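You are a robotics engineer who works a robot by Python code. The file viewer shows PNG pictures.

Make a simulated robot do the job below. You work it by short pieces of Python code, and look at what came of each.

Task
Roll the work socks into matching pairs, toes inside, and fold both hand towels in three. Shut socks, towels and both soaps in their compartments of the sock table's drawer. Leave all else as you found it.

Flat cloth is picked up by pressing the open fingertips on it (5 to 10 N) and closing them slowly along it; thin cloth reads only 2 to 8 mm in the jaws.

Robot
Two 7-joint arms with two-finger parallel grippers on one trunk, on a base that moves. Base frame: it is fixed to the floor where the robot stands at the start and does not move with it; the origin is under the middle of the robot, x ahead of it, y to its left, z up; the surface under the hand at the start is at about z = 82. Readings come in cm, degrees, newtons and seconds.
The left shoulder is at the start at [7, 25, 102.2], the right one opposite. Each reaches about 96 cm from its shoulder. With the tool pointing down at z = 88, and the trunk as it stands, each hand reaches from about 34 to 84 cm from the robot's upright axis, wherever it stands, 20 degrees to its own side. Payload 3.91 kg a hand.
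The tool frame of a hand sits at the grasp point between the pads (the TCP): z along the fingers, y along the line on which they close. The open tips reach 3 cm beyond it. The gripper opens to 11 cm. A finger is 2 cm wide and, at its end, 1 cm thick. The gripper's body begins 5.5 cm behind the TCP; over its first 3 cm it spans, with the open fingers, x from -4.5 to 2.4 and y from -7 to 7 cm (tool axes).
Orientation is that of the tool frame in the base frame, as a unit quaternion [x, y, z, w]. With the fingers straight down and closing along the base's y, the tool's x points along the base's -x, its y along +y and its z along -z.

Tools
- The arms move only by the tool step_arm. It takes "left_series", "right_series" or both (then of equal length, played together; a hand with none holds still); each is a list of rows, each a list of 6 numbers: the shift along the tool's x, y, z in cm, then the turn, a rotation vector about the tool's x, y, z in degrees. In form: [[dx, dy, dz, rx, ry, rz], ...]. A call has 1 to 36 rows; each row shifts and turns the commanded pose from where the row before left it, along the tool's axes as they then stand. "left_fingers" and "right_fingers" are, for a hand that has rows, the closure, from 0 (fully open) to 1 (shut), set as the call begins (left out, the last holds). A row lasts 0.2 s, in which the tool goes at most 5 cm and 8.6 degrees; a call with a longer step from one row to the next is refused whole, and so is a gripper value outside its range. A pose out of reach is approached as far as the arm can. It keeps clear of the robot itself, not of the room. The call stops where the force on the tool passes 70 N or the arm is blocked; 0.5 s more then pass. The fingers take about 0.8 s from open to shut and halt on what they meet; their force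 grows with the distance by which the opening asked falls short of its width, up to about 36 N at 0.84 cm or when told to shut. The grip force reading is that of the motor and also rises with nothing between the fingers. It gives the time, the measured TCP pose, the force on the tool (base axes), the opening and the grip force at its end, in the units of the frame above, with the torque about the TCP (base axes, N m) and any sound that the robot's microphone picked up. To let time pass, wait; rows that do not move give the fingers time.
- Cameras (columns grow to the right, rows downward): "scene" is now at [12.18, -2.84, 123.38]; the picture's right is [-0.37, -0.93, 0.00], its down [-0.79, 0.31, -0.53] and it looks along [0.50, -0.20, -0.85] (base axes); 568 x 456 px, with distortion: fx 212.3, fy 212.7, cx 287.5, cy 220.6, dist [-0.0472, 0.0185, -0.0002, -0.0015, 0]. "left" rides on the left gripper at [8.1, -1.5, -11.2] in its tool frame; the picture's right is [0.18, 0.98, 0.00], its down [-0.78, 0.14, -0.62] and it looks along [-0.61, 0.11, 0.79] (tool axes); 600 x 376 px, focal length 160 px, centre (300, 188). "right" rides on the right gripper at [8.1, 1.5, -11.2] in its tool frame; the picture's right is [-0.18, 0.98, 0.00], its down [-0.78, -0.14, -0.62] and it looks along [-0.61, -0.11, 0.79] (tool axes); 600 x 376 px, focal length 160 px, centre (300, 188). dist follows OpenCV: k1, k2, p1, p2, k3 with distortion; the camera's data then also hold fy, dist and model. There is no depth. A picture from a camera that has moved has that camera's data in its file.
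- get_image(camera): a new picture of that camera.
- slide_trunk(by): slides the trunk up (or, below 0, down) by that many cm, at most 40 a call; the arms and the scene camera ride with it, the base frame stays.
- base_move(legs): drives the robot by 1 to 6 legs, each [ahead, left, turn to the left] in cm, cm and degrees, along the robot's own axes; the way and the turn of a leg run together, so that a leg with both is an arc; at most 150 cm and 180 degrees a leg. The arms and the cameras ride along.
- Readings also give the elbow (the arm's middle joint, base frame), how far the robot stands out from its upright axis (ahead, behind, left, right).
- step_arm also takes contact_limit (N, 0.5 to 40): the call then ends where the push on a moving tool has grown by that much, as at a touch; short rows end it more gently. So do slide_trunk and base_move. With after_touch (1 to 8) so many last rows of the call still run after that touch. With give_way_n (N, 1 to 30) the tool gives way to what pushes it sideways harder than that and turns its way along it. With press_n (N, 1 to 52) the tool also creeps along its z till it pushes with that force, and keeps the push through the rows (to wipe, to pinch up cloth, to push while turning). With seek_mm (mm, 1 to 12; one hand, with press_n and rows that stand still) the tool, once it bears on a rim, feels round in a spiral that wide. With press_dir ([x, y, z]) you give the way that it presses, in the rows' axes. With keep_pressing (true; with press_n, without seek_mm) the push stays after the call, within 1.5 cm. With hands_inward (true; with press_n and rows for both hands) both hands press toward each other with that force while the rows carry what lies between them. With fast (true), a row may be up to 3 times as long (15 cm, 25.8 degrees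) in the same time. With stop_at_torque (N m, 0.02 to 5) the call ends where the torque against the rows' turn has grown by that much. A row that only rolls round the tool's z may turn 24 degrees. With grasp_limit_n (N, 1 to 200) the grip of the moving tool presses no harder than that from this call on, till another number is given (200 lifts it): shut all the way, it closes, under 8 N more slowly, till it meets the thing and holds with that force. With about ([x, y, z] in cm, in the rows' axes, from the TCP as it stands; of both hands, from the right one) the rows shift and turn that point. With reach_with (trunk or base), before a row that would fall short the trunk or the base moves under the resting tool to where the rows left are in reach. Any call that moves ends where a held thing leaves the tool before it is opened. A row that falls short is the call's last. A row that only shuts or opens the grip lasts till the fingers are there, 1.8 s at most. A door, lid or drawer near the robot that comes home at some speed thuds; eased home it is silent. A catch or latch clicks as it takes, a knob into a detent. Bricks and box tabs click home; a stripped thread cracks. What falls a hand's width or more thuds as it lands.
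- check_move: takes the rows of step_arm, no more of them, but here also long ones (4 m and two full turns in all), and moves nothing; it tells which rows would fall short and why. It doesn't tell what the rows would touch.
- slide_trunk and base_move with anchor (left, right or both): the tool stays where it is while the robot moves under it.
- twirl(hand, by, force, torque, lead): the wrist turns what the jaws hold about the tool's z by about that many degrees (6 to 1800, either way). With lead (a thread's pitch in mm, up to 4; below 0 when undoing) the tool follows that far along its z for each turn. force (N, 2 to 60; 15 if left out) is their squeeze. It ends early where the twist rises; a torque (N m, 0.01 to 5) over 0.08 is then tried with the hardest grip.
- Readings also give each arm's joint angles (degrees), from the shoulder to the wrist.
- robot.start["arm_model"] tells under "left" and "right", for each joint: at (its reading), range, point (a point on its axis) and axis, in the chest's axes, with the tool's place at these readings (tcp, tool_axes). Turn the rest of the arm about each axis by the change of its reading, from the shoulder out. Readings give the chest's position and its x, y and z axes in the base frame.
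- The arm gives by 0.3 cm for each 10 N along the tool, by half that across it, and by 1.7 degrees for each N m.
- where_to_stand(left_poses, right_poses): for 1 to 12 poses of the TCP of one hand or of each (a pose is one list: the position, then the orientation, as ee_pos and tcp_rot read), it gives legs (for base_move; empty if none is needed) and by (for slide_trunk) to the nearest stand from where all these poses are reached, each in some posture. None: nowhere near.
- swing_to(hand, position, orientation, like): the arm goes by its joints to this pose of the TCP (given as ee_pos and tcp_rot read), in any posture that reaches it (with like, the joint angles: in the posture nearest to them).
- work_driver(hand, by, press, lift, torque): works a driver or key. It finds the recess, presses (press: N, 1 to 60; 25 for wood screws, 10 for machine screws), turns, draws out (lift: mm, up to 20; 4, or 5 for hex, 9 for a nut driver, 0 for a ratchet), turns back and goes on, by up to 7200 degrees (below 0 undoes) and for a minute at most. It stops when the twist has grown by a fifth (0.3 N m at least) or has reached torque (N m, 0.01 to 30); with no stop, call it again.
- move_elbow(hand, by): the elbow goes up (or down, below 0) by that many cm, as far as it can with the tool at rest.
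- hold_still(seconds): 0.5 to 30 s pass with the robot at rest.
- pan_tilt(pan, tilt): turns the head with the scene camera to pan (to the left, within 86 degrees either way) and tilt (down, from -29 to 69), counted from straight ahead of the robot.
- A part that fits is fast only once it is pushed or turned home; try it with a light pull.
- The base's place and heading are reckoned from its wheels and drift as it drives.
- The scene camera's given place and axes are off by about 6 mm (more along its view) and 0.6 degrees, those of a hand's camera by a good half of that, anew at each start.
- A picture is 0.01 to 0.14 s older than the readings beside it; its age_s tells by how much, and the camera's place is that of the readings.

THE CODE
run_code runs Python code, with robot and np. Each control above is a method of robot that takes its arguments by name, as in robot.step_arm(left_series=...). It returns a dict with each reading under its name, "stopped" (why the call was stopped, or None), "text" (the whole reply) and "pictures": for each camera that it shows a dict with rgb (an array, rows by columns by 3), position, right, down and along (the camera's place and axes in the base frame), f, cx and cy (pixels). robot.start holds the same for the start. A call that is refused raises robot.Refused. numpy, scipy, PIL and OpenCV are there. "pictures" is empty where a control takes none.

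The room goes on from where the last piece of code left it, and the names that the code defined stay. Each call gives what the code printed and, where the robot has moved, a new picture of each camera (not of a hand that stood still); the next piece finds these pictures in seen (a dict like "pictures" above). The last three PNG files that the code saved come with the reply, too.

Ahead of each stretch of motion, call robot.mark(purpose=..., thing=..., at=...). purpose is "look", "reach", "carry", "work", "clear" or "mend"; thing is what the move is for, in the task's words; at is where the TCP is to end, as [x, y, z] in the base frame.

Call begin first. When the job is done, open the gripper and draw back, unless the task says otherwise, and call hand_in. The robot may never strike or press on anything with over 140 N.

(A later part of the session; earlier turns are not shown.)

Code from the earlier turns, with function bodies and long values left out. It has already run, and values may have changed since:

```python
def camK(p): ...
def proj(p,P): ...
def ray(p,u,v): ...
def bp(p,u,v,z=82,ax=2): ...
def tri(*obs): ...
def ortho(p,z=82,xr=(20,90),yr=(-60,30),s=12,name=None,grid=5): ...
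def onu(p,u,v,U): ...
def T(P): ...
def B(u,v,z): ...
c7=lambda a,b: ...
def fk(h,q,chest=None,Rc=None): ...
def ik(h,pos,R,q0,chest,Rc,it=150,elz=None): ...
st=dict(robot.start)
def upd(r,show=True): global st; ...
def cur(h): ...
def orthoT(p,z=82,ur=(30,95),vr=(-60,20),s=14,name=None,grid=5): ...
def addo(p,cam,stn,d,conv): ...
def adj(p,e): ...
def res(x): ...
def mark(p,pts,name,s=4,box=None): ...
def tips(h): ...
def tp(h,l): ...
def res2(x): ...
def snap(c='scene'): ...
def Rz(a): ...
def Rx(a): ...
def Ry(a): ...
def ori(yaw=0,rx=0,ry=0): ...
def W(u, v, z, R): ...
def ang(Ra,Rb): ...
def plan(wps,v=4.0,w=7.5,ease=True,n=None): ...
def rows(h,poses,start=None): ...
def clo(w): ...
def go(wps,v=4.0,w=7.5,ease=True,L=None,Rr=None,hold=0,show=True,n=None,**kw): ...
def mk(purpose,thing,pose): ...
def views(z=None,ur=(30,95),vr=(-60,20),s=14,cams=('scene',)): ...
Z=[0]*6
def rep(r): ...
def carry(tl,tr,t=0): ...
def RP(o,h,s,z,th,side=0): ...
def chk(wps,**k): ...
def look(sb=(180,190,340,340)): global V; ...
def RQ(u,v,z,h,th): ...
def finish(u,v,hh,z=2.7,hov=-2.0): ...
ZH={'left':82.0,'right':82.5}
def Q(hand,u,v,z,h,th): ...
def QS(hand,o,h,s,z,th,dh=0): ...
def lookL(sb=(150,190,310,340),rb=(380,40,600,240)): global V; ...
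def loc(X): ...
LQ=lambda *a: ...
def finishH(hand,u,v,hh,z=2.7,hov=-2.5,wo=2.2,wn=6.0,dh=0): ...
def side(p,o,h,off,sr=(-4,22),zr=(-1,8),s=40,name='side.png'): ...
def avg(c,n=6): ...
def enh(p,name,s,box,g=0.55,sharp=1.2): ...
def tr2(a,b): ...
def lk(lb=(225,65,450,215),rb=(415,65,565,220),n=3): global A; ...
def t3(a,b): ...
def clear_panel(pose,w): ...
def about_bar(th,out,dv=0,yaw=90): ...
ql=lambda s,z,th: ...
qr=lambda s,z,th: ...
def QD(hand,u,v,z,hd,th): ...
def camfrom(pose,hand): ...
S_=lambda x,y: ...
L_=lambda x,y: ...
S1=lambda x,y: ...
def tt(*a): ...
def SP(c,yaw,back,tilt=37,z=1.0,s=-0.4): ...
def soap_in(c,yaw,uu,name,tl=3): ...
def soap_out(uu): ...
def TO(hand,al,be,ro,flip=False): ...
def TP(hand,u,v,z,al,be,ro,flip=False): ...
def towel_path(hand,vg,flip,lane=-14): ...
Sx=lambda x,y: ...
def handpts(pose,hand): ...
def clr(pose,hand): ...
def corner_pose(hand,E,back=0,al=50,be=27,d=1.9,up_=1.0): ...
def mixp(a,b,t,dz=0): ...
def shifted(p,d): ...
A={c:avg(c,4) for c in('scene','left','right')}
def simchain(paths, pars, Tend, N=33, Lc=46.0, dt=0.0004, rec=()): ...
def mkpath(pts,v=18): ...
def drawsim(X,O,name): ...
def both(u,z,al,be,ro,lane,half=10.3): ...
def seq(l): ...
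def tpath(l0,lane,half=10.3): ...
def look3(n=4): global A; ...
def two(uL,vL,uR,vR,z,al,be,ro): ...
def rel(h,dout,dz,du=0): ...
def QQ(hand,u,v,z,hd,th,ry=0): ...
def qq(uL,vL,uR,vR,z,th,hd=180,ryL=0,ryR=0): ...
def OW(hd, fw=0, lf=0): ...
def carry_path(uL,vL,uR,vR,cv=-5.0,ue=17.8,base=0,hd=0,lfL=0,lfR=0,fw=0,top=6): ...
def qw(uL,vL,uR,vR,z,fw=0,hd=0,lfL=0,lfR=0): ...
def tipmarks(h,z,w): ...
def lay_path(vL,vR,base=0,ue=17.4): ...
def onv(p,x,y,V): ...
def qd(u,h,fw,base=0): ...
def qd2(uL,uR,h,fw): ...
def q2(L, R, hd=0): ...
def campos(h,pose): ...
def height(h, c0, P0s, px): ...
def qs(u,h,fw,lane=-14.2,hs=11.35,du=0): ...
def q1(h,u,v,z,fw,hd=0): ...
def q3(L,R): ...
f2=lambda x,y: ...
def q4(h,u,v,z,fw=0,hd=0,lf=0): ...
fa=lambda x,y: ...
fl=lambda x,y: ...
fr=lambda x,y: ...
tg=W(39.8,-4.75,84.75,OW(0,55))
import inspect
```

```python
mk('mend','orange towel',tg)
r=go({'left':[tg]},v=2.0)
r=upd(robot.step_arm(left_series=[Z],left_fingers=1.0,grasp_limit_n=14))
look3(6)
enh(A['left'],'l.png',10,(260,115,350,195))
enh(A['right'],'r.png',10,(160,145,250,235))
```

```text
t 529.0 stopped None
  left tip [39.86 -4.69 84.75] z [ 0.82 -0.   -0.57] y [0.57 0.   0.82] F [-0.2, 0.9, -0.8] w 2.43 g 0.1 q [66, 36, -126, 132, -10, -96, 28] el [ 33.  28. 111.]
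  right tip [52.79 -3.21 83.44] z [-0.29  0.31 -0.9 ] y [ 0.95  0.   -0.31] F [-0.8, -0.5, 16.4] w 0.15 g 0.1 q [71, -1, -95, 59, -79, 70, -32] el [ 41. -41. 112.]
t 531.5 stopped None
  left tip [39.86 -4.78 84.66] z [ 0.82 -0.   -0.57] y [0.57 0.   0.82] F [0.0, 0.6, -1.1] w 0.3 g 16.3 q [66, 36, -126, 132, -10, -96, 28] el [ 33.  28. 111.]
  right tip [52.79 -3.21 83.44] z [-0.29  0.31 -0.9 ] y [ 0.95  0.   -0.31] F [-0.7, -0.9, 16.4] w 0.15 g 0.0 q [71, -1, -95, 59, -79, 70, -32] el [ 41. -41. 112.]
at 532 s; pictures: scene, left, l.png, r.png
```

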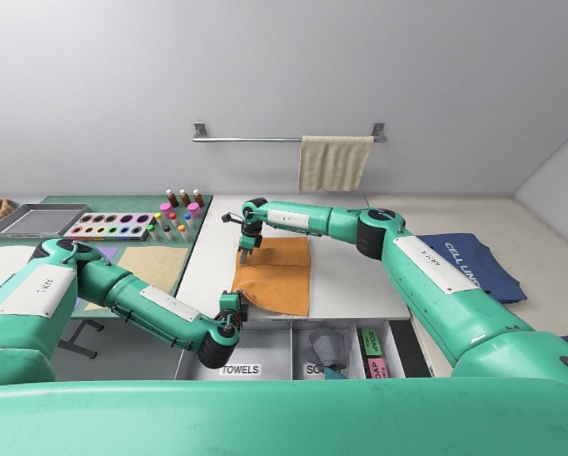

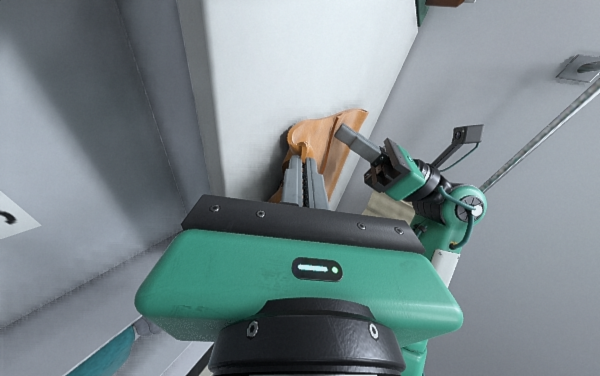

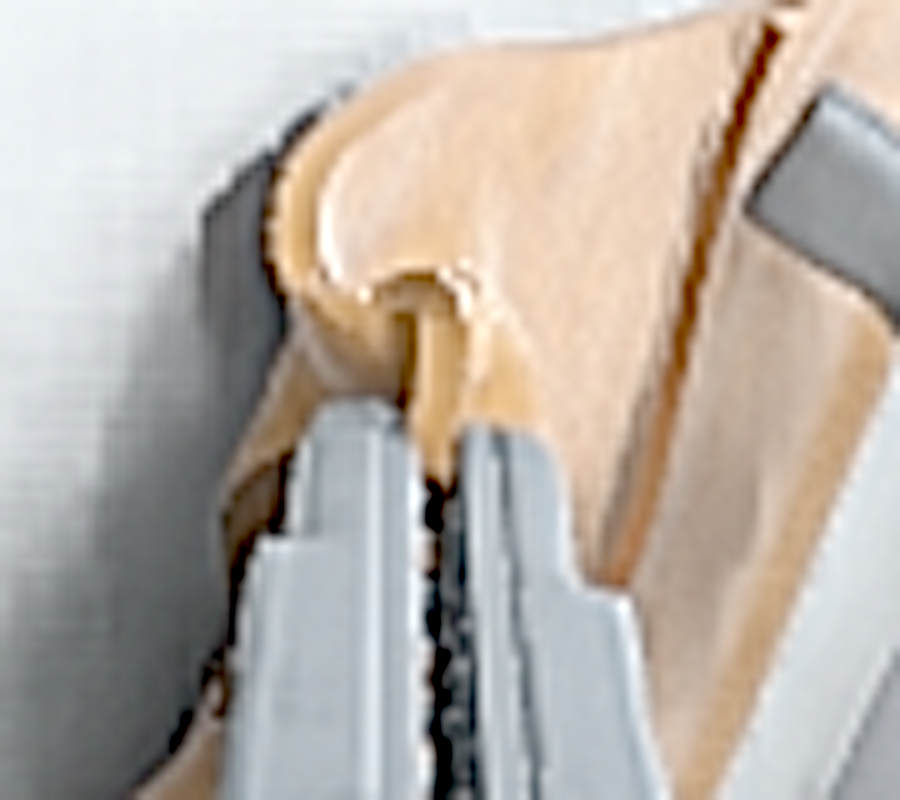

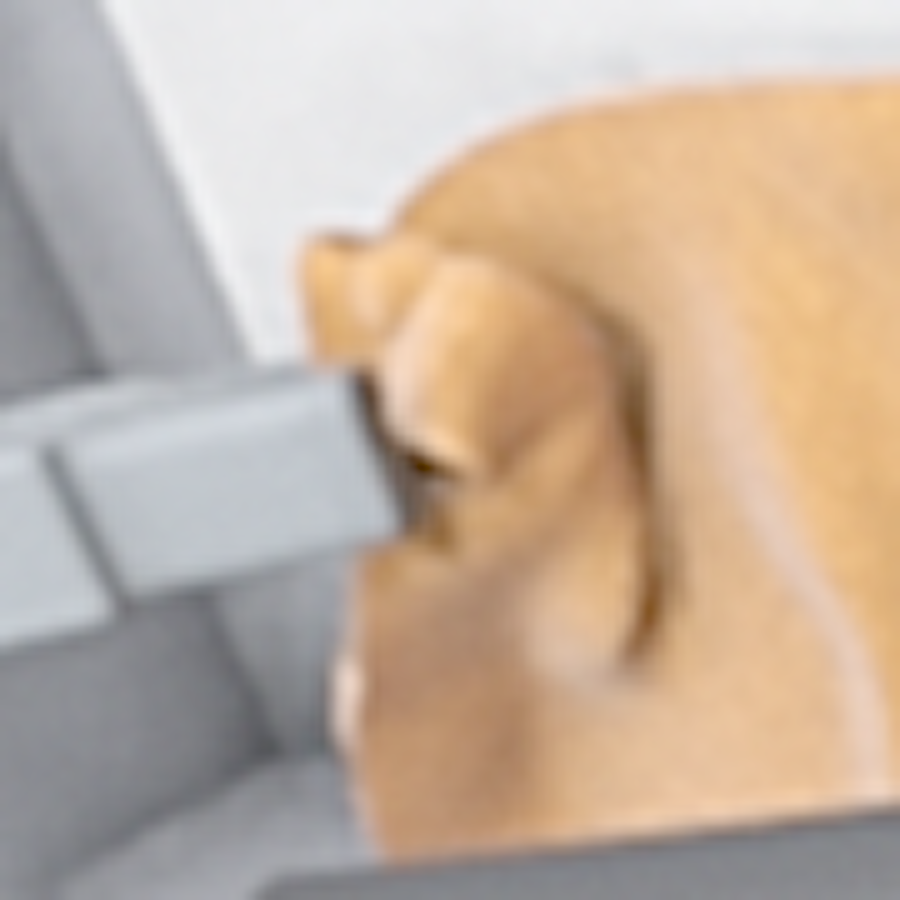

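```python
t1=W(35.3,-2.6,84.3,OW(0,55))
c=chk({'left':[t1]}); print(c['text'][:200])
mk('mend','orange towel',t1)
r=go({'left':[t1]},v=1.0,contact_limit=9)
look3(6)
enh(A['left'],'l.png',8,(250,95,370,205))
enh(A['right'],'r.png',6,(130,125,310,245))
enh(A['scene'],'s.png',6,(205,225,335,335))
```

```text
2 rows: every row is in reach
every row is in reach
t 534.0 stopped None
  left tip [35.4  -2.59 84.29] z [ 0.82 -0.   -0.57] y [ 0.57 -0.    0.82] F [3.1, 0.7, -1.1] w 0.3 g 16.0 q [56, 42, -122, 136, -20, -98, 22] el [ 28.  31. 107.]
  right tip [52.75 -3.19 83.43] z [-0.29  0.31 -0.9 ] y [ 0.95  0.01 -0.31] F [-1.7, -0.7, 16.4] w 0.15 g 0.0 q [71, -1, -95, 59, -79, 70, -32] el [ 41. -41. 112.]
at 534 s; pictures: scene, left, l.png, r.png, s.png
```

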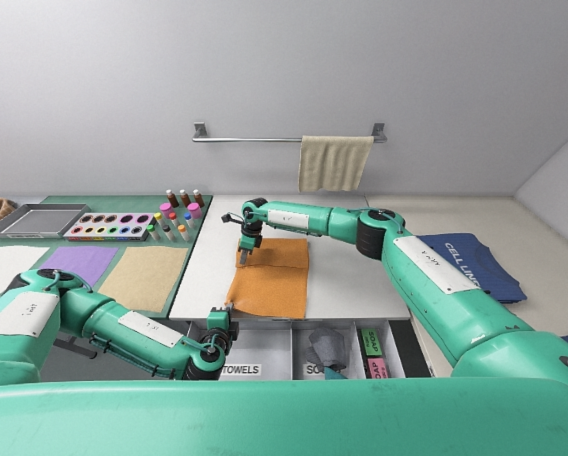

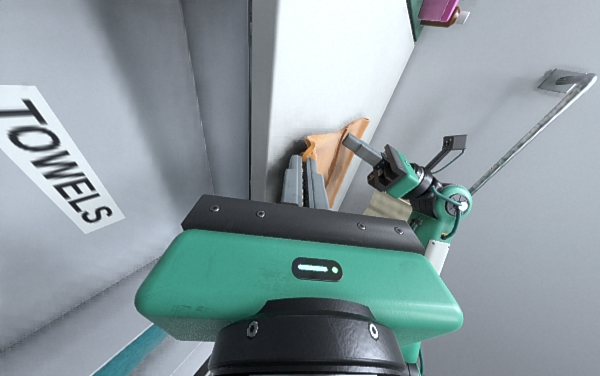

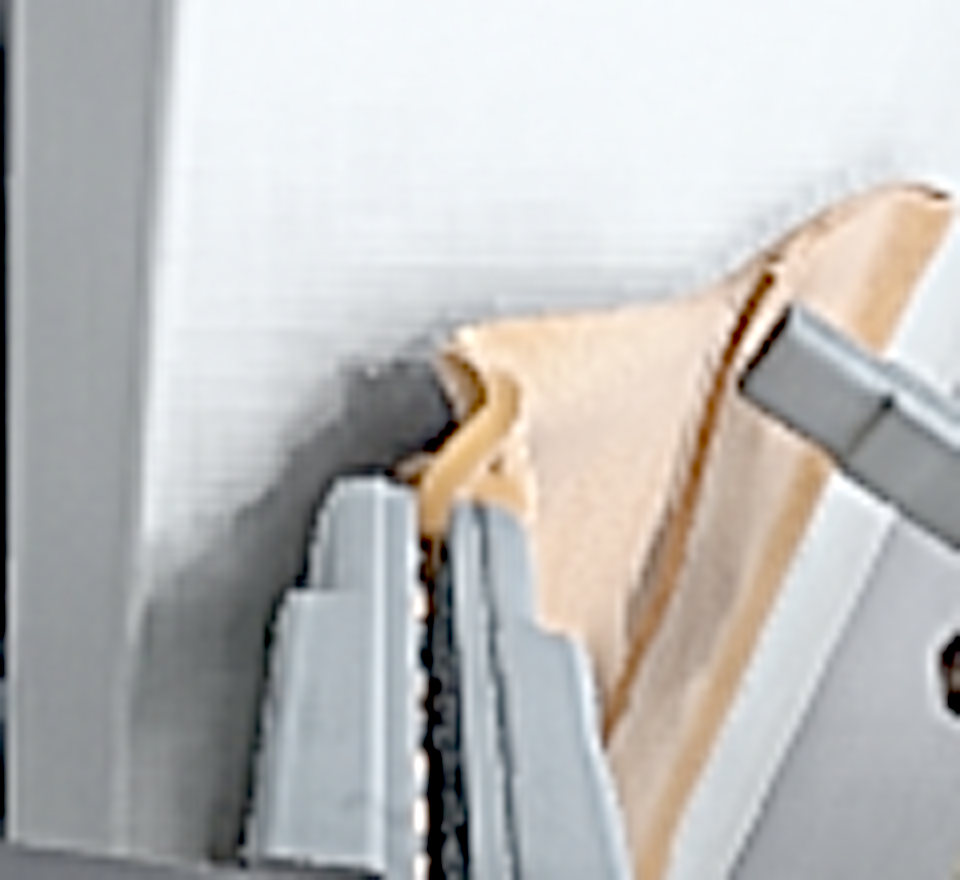

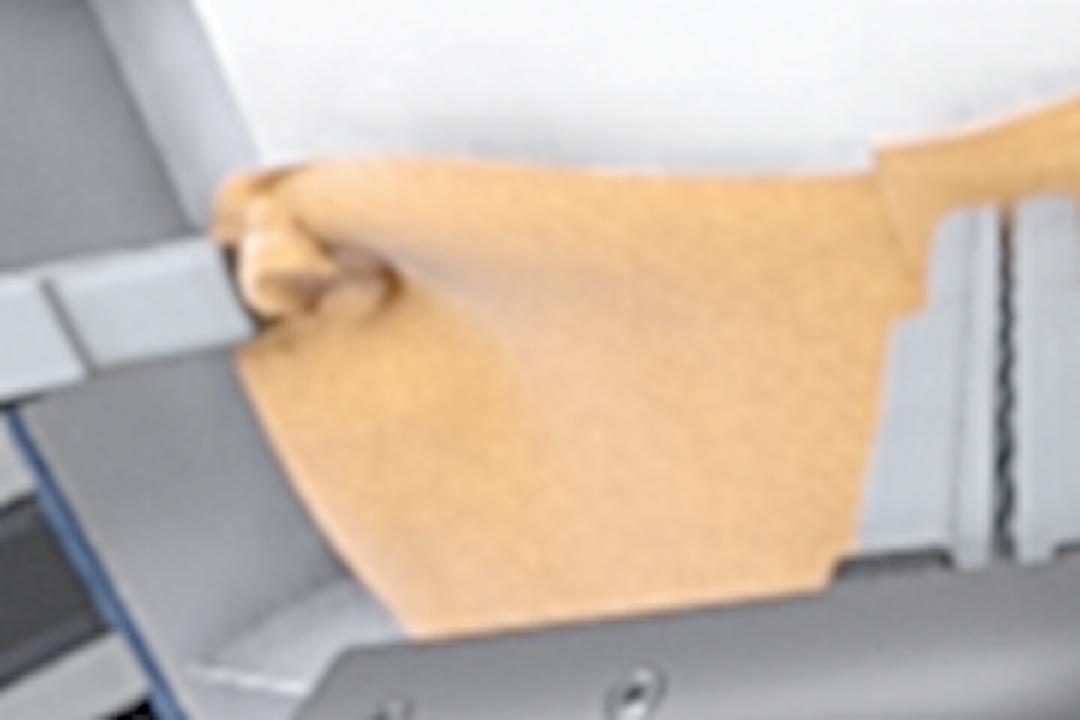

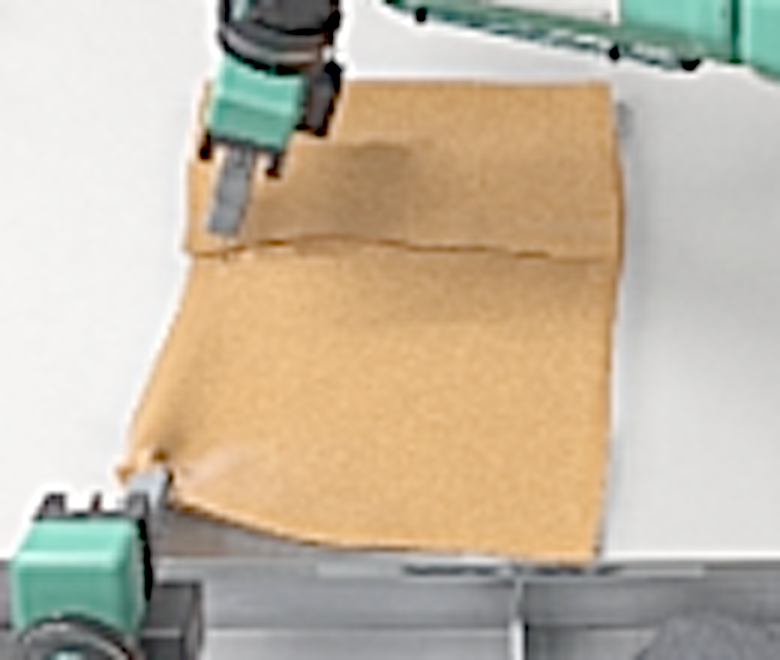

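```python
t1=W(33.0,-2.4,84.0,OW(0,55))
c=chk({'left':[t1]}); print(c['text'][:200])
mk('mend','orange towel',t1)
r=go({'left':[t1]},v=0.6,contact_limit=9)
look3(6)
enh(A['left'],'l.png',8,(250,95,370,205))
enh(A['right'],'r.png',6,(130,125,310,245))
enh(A['scene'],'s.png',6,(205,225,335,335))
```

```text
1 rows: every row is in reach
every row is in reach
t 535.6 stopped None
  left tip [33.06 -2.38 84.05] z [ 0.82  0.   -0.57] y [ 0.57 -0.    0.82] F [3.2, 0.7, -1.2] w 0.29 g 15.3 q [50, 43, -120, 137, -25, -100, 20] el [ 26.  32. 105.]
  right tip [52.63 -3.12 83.43] z [-0.3   0.31 -0.9 ] y [ 0.95  0.01 -0.31] F [-3.7, -0.3, 16.1] w 0.11 g 0.1 q [71, -1, -95, 59, -79, 70, -32] el [ 41. -41. 112.]
at 536 s; pictures: scene, left, l.png, r.png, s.png
```

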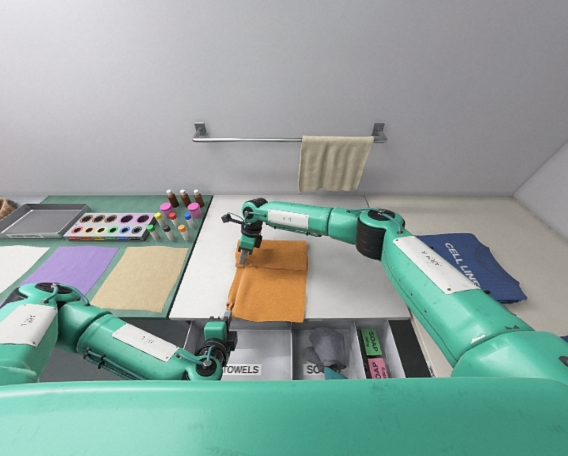

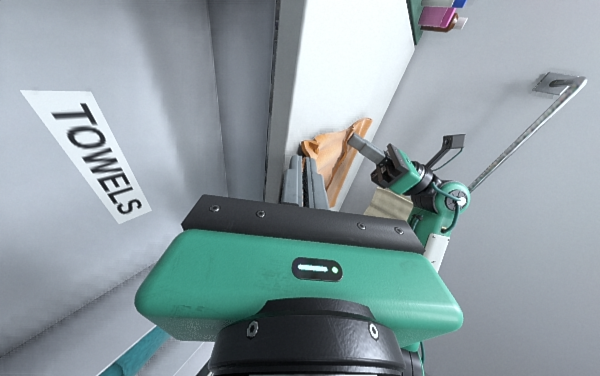

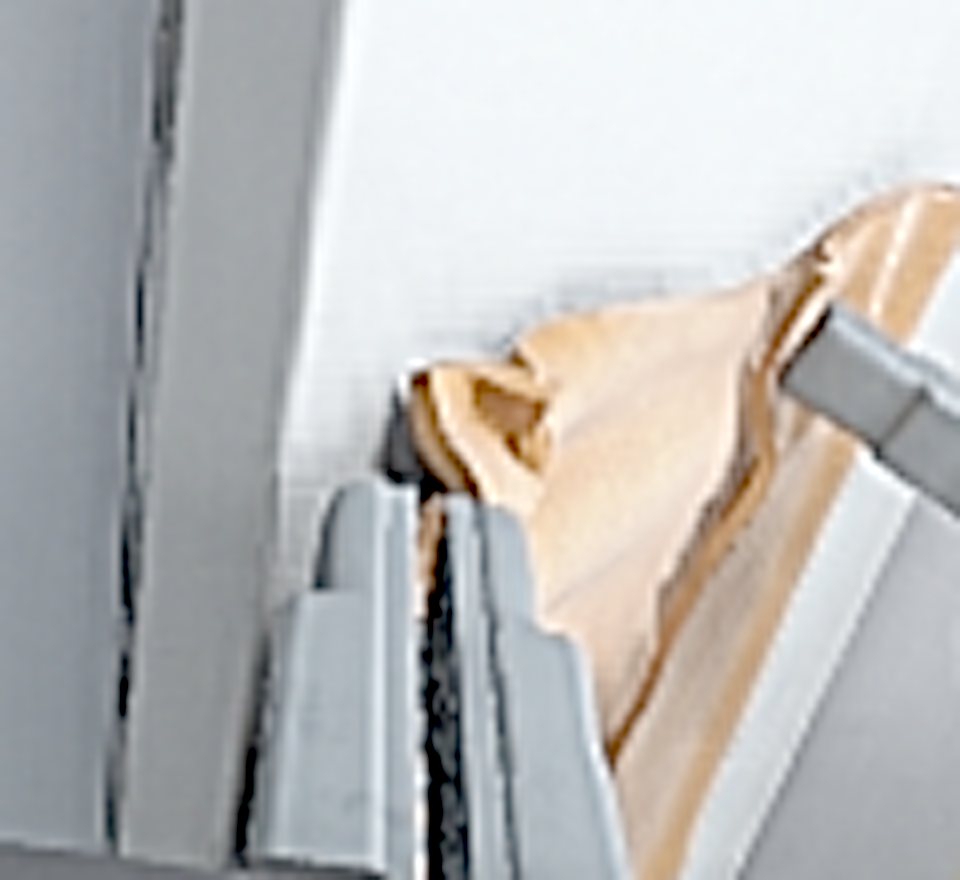

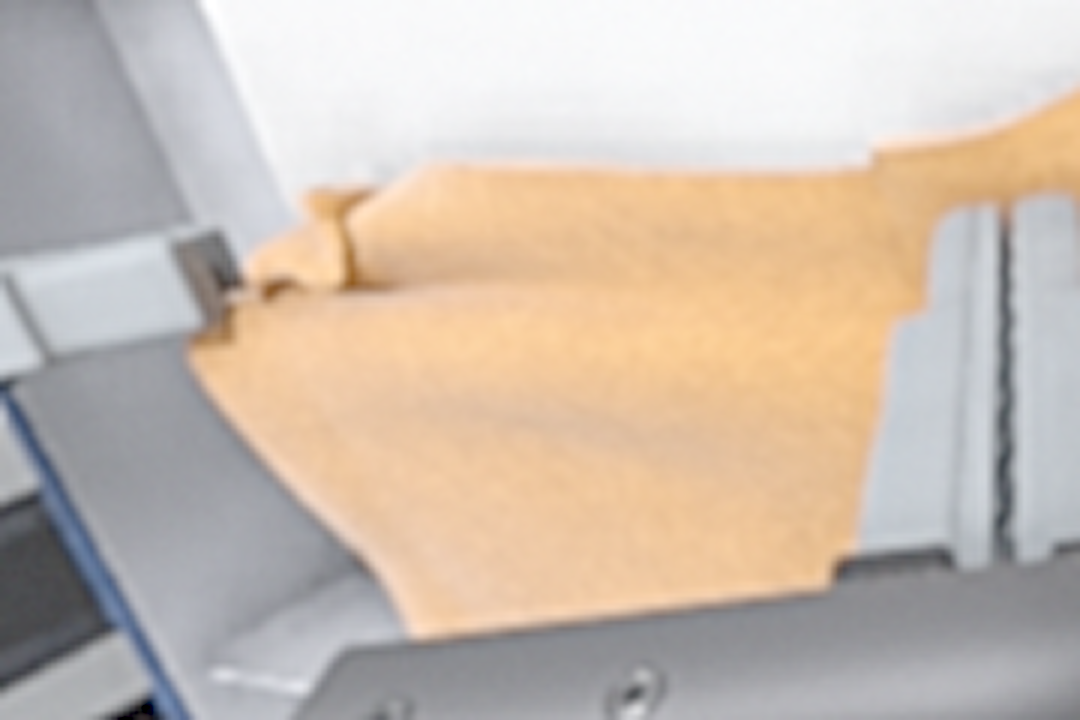

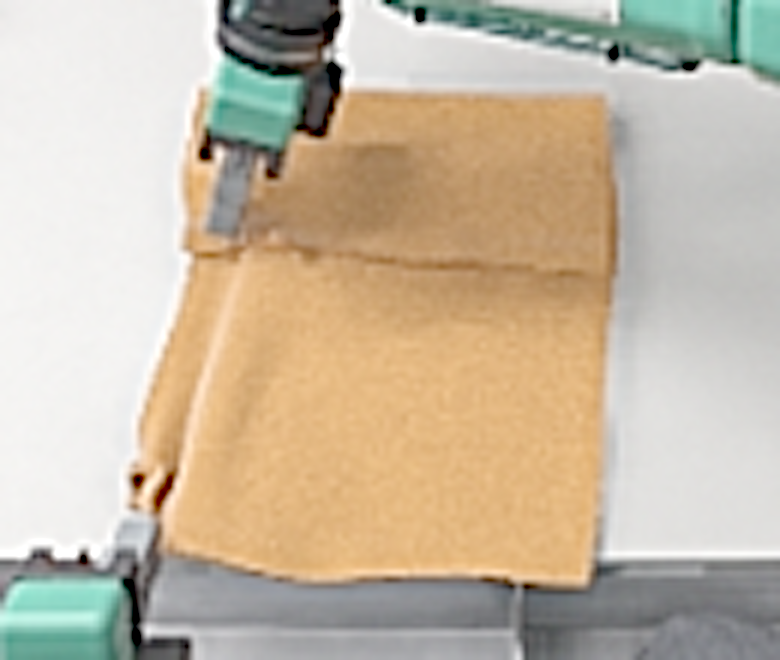

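```python
look3(16)
enh(A['left'],'l.png',18,(285,125,335,175),0.8,0.8)
enh(A['right'],'r.png',18,(155,142,215,192),0.9,0.8)
enh(A['scene'],'s.png',22,(215,290,255,325),0.9,0.8)
def tr(*o):
    x=tri(*o); return x
print(tri((A['left'],250+420/8,95+375/8),(A['right'],130+308/6,125+195/6)))
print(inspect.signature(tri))
```

```text
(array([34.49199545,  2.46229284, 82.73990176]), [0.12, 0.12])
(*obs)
at 536 s; pictures: l.png, r.png, s.png
```

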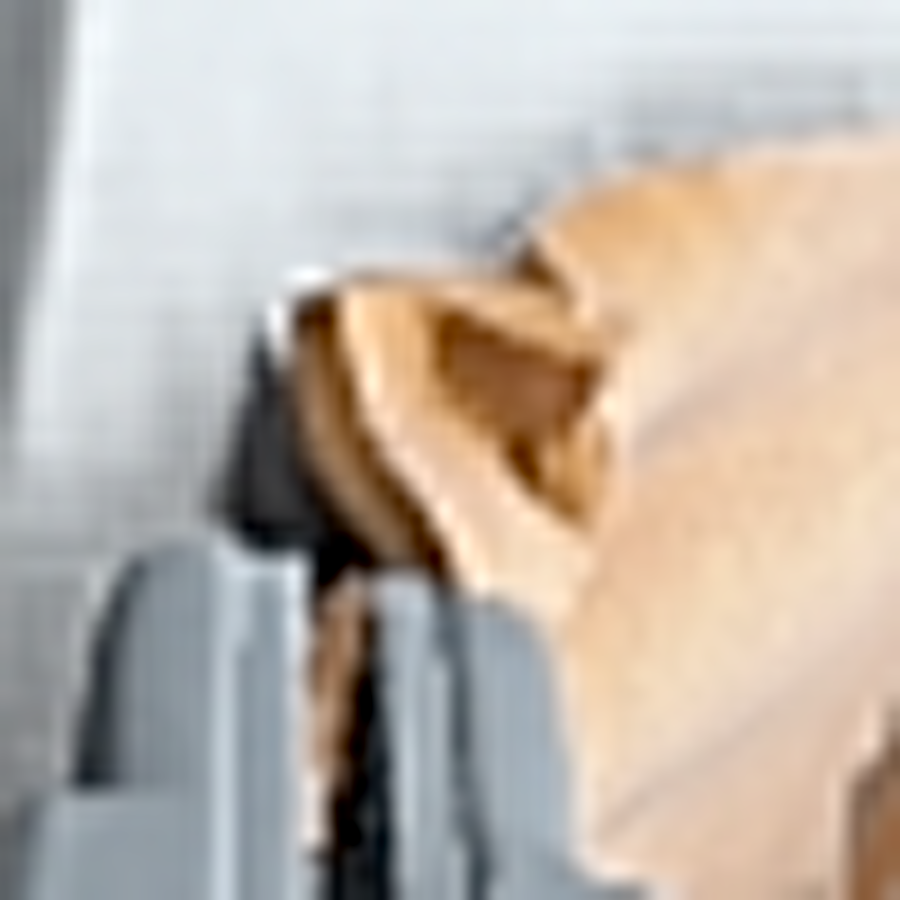

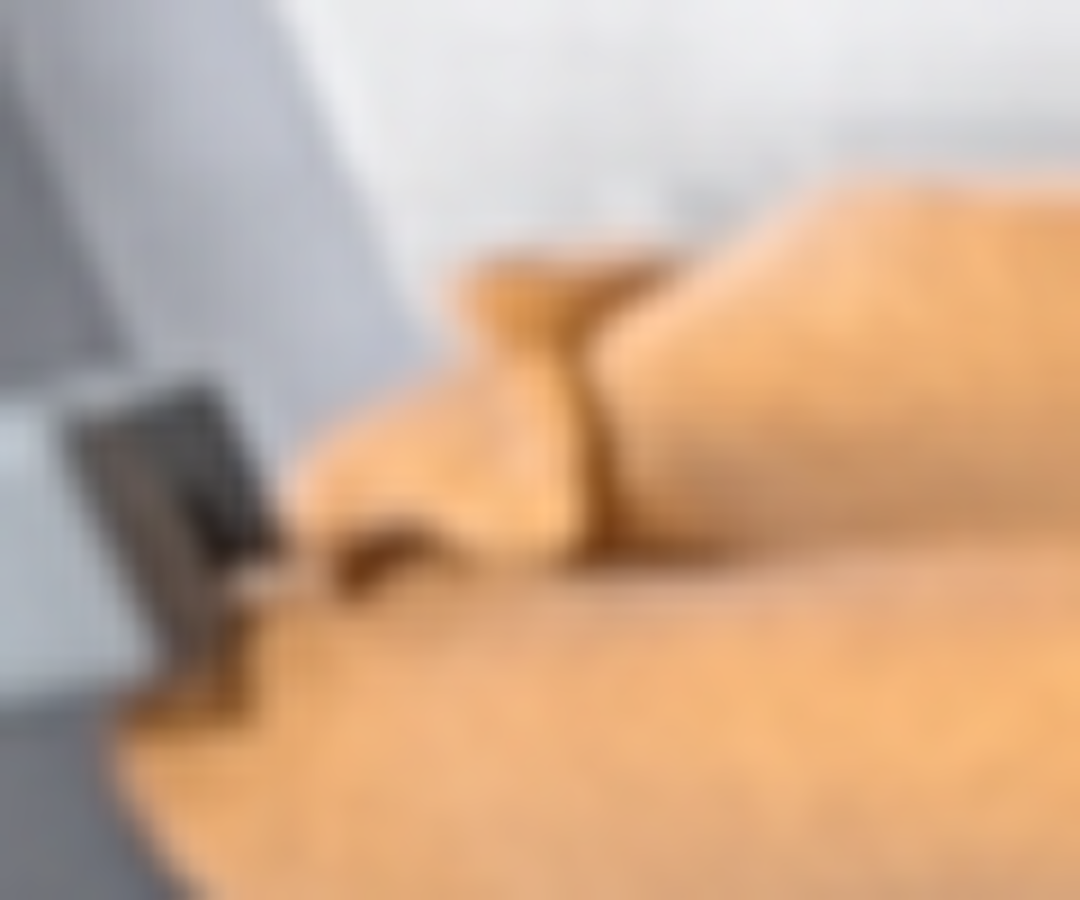

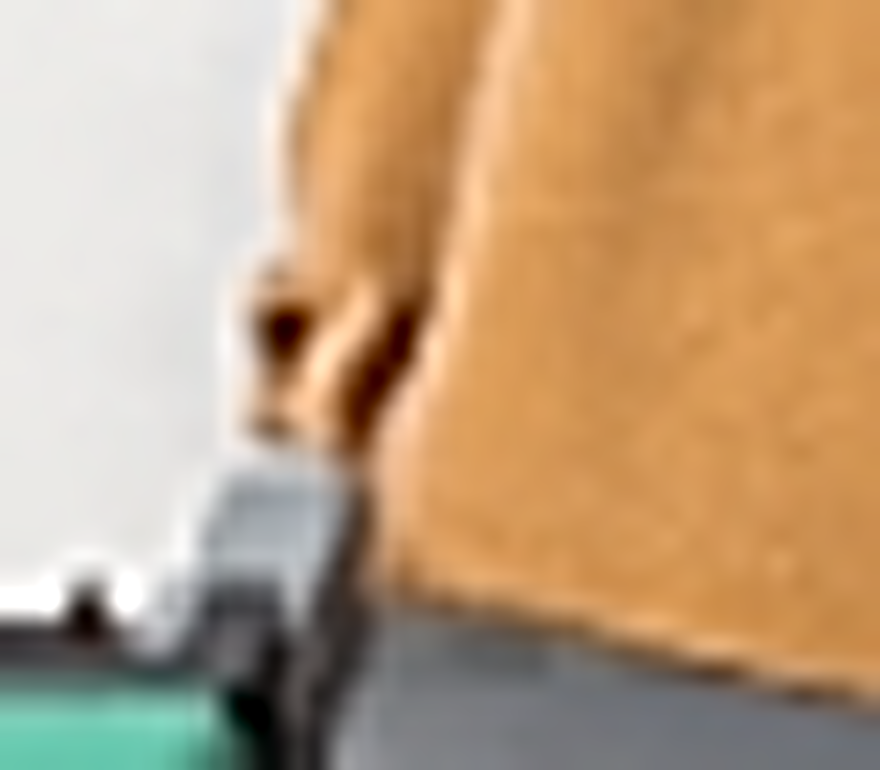

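```python
Lp=lambda x,y:(A['left'],285+x/18-0.5,125+y/18-0.5)
Rp=lambda x,y:(A['right'],155+x/18-0.5,142+y/18-0.5)
for n,a,b in [('P1',(330,290),(465,275)),('P3',(535,240),(840,180)),('X',(595,335),(690,265)),('X2',(620,400),(600,350)),('grip',(345,590),(235,590))]:
    P,e=tri(Lp(*a),Rp(*b)); print(n,T(P).round(2),e)
orthoT(A['scene'],82.2,(26,70),(-36,8),20,'o.png')
for fw in (55,45,35):
    for u in (30,32):
        c=chk({'right':[q4('right',45,-12,10,0),q4('right',u,-24,1.5,fw)]}); print(fw,u,c['text'][:150].replace('\n',' | '))
for fw in (55,45):
    for u in (29,31):
        c=chk({'left':[q4('left',u,1,1.0,fw)]}); print('L',fw,u,c['text'][:150].replace('\n',' | '))
print(ZH)
```

```text
P1 [34.52 -0.47 82.79] [0.1, 0.1]
P3 [37.99 -0.63 82.23] [0.53, 0.53]
X [37.35 -0.93 83.13] [0.42, 0.42]
X2 [36.91 -1.25 83.64] [0.26, 0.26]
grip [33.23 -1.98 84.2 ] [0.45, 0.45]
13 rows: every row is in reach
55 30 every row is in reach
13 rows: every row is in reach
55 32 every row is in reach
11 rows: every row is in reach
45 30 every row is in reach
11 rows: every row is in reach
45 32 every row is in reach
11 rows: every row is in reach
35 30 every row is in reach
11 rows: every row is in reach
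35 32 every row is in reach
2 rows: every row is in reach
L 55 29 every row is in reach
2 rows: every row is in reach
L 55 31 every row is in reach
2 rows: every row is in reach
L 45 29 every row is in reach
2 rows: every row is in reach
L 45 31 every row is in reach
{'left': 82.0, 'right': 82.5}
at 536 s; pictures: scene, o.png
```

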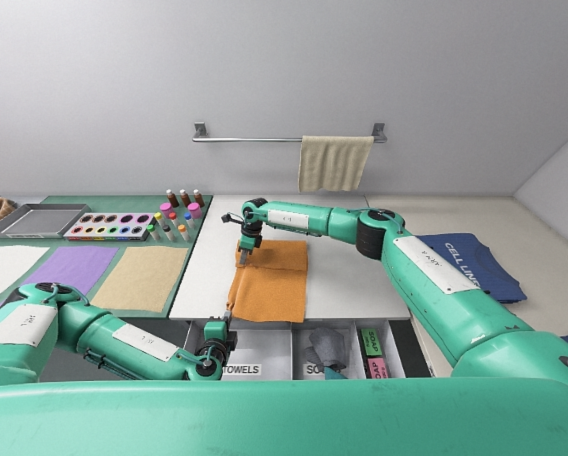

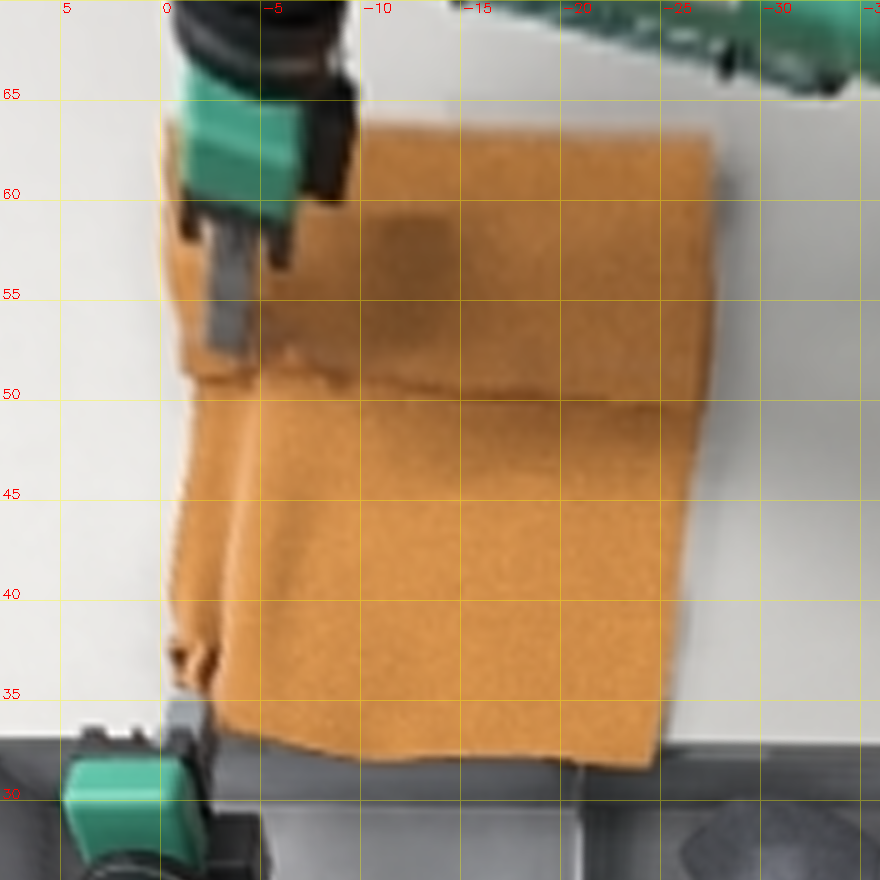

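```python
RP=OW(0,-18,18)
wl=[W(33.0,-2.4,84.0,OW(0,55)),W(32.0,-1.9,83.7,OW(0,55)),W(31.0,-1.4,83.3,OW(0,55))]
wr=[W(52.3,-3.1,86.3,RP),W(45,-2.2,87.0,RP),W(39.8,-1.6,85.2,RP)]
c=chk({'left':wl,'right':wr}); print(c['text'][:200])
mk('mend','orange towel',wr[-1])
r=go({'left':wl,'right':wr},v=2.5)
look3(6)
enh(A['left'],'l.png',8,(250,95,370,205))
enh(A['right'],'r.png',6,(200,105,380,245))
orthoT(A['scene'],82.2,(26,70),(-36,8),20,'o.png')
```

```text
5 rows: every row is in reach
every row is in reach
t 537.8 stopped None
  left tip [30.97 -1.43 83.3 ] z [ 0.82 -0.   -0.57] y [ 0.57 -0.    0.82] F [0.1, 0.4, -1.0] w 0.29 g 15.1 q [45, 45, -120, 138, -30, -99, 18] el [ 23.  33. 104.]
  right tip [39.87 -1.74 84.43] z [-0.29  0.31 -0.9 ] y [ 0.95 -0.   -0.31] F [0.0, 0.2, 0.3] w 0.23 g 0.0 q [72, 3, -100, 85, -86, 62, -9] el [ 41. -44. 113.]
at 538 s; pictures: scene, right, left, l.png, r.png, o.png
```

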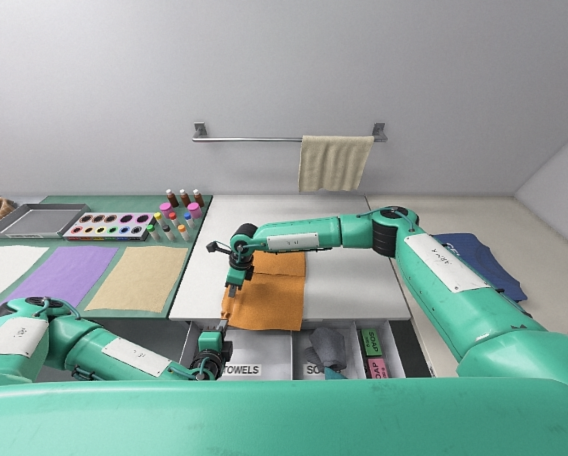

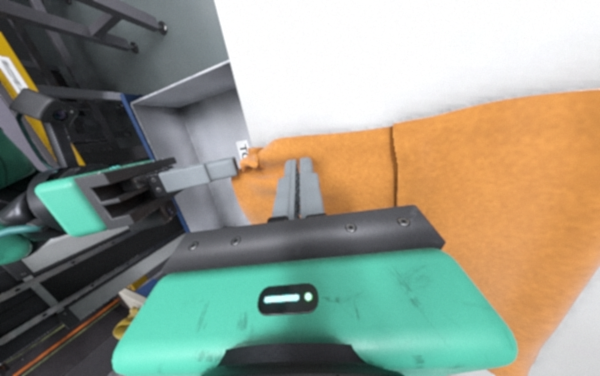

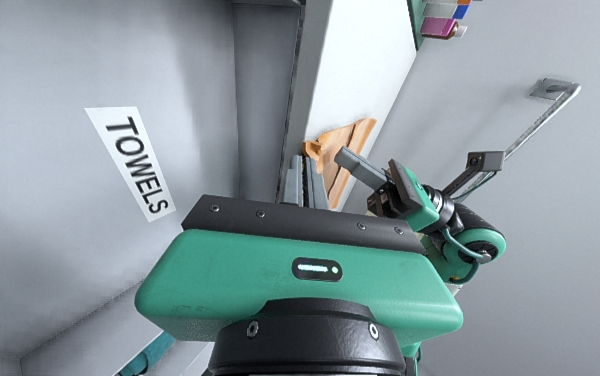

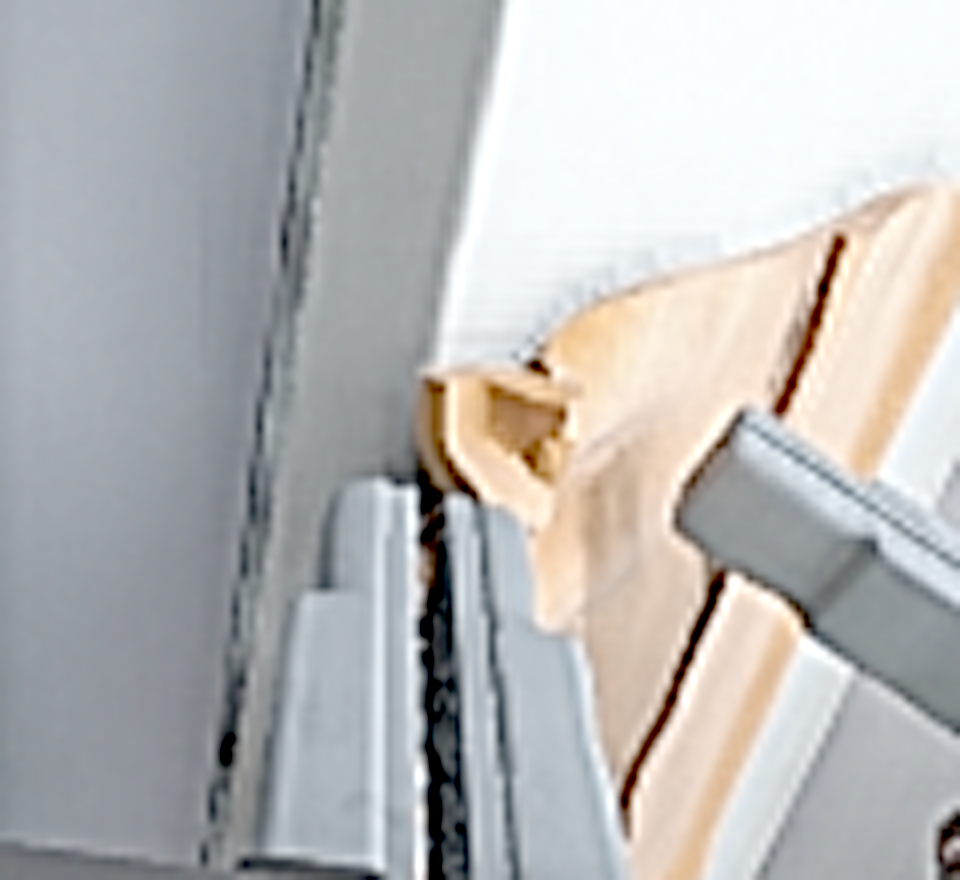

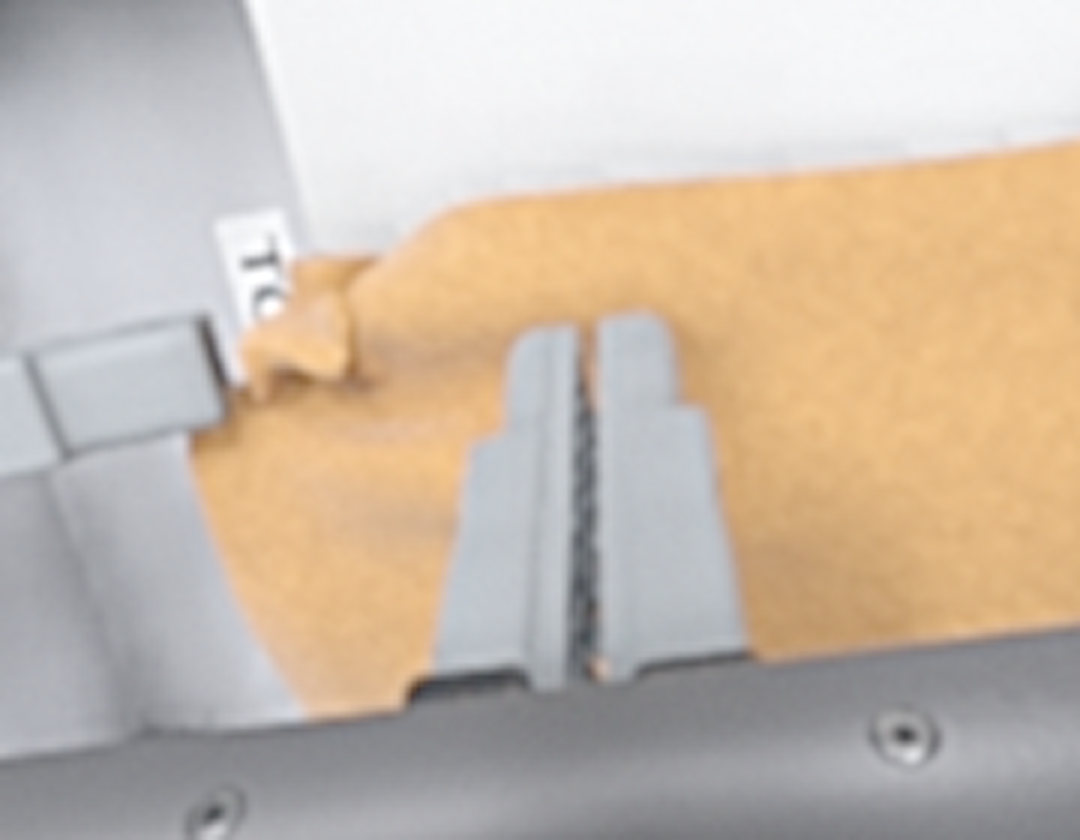

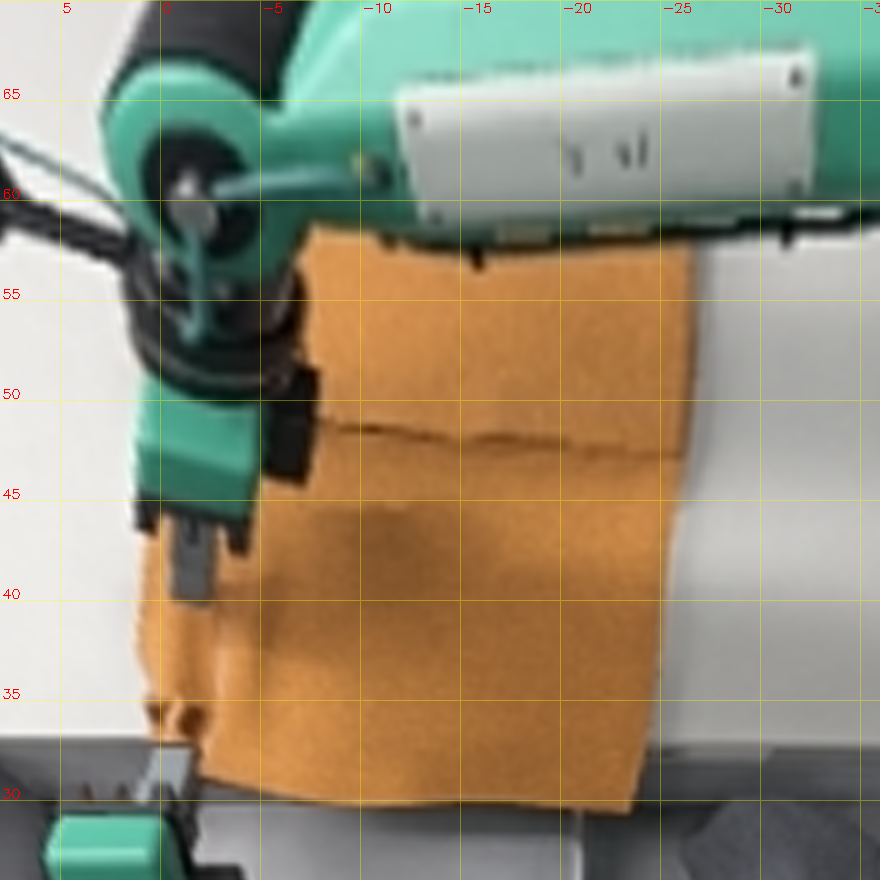

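```python
r=upd(robot.step_arm(right_series=[[0,0,0.8,0,0,0],Z,Z,Z,Z,Z],press_n=16,keep_pressing=True))
t1=W(30.2,-0.6,83.7,OW(0,55))
mk('mend','orange towel',t1)
r=go({'left':[W(30.8,-1.4,83.4,OW(0,55)),W(29.8,-1.0,83.9,OW(0,55)),W(29.9,0.6,83.9,OW(0,55))]},v=1.5,L=2.2)
look3(10)
enh(A['left'],'l.png',12,(275,110,355,190),0.8,0.8)
enh(A['right'],'r.png',12,(215,125,305,195),0.9,0.8)
orthoT(A['scene'],82.2,(26,50),(-14,8),36,'o.png')
```

```text
t 539.2 stopped None
  left tip [30.91 -1.46 83.31] z [ 0.82 -0.   -0.57] y [ 0.57 -0.    0.82] F [0.1, 0.6, -1.1] w 0.29 g 14.7 q [45, 45, -120, 138, -30, -99, 18] el [ 23.  33. 104.]
  right tip [39.31 -1.08 83.21] z [-0.29  0.31 -0.9 ] y [ 0.95 -0.   -0.31] F [0.9, -2.4, 17.1] w 0.17 g 0.1 q [71, 2, -101, 84, -87, 61, -9] el [ 41. -44. 112.]
t 540.3 stopped None
  left tip [29.86  0.59 83.86] z [ 0.82 -0.   -0.57] y [ 0.57 -0.    0.82] F [0.2, 0.7, -1.2] w 2.19 g 0.1 q [42, 50, -118, 140, -34, -97, 17] el [ 20.  36. 105.]
  right tip [39.31 -1.07 83.21] z [-0.29  0.31 -0.9 ] y [ 0.95 -0.   -0.31] F [0.3, -1.7, 16.6] w 0.17 g 0.1 q [71, 2, -101, 84, -87, 61, -9] el [ 41. -44. 112.]
at 540 s; pictures: scene, right, left, l.png, r.png, o.png
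```

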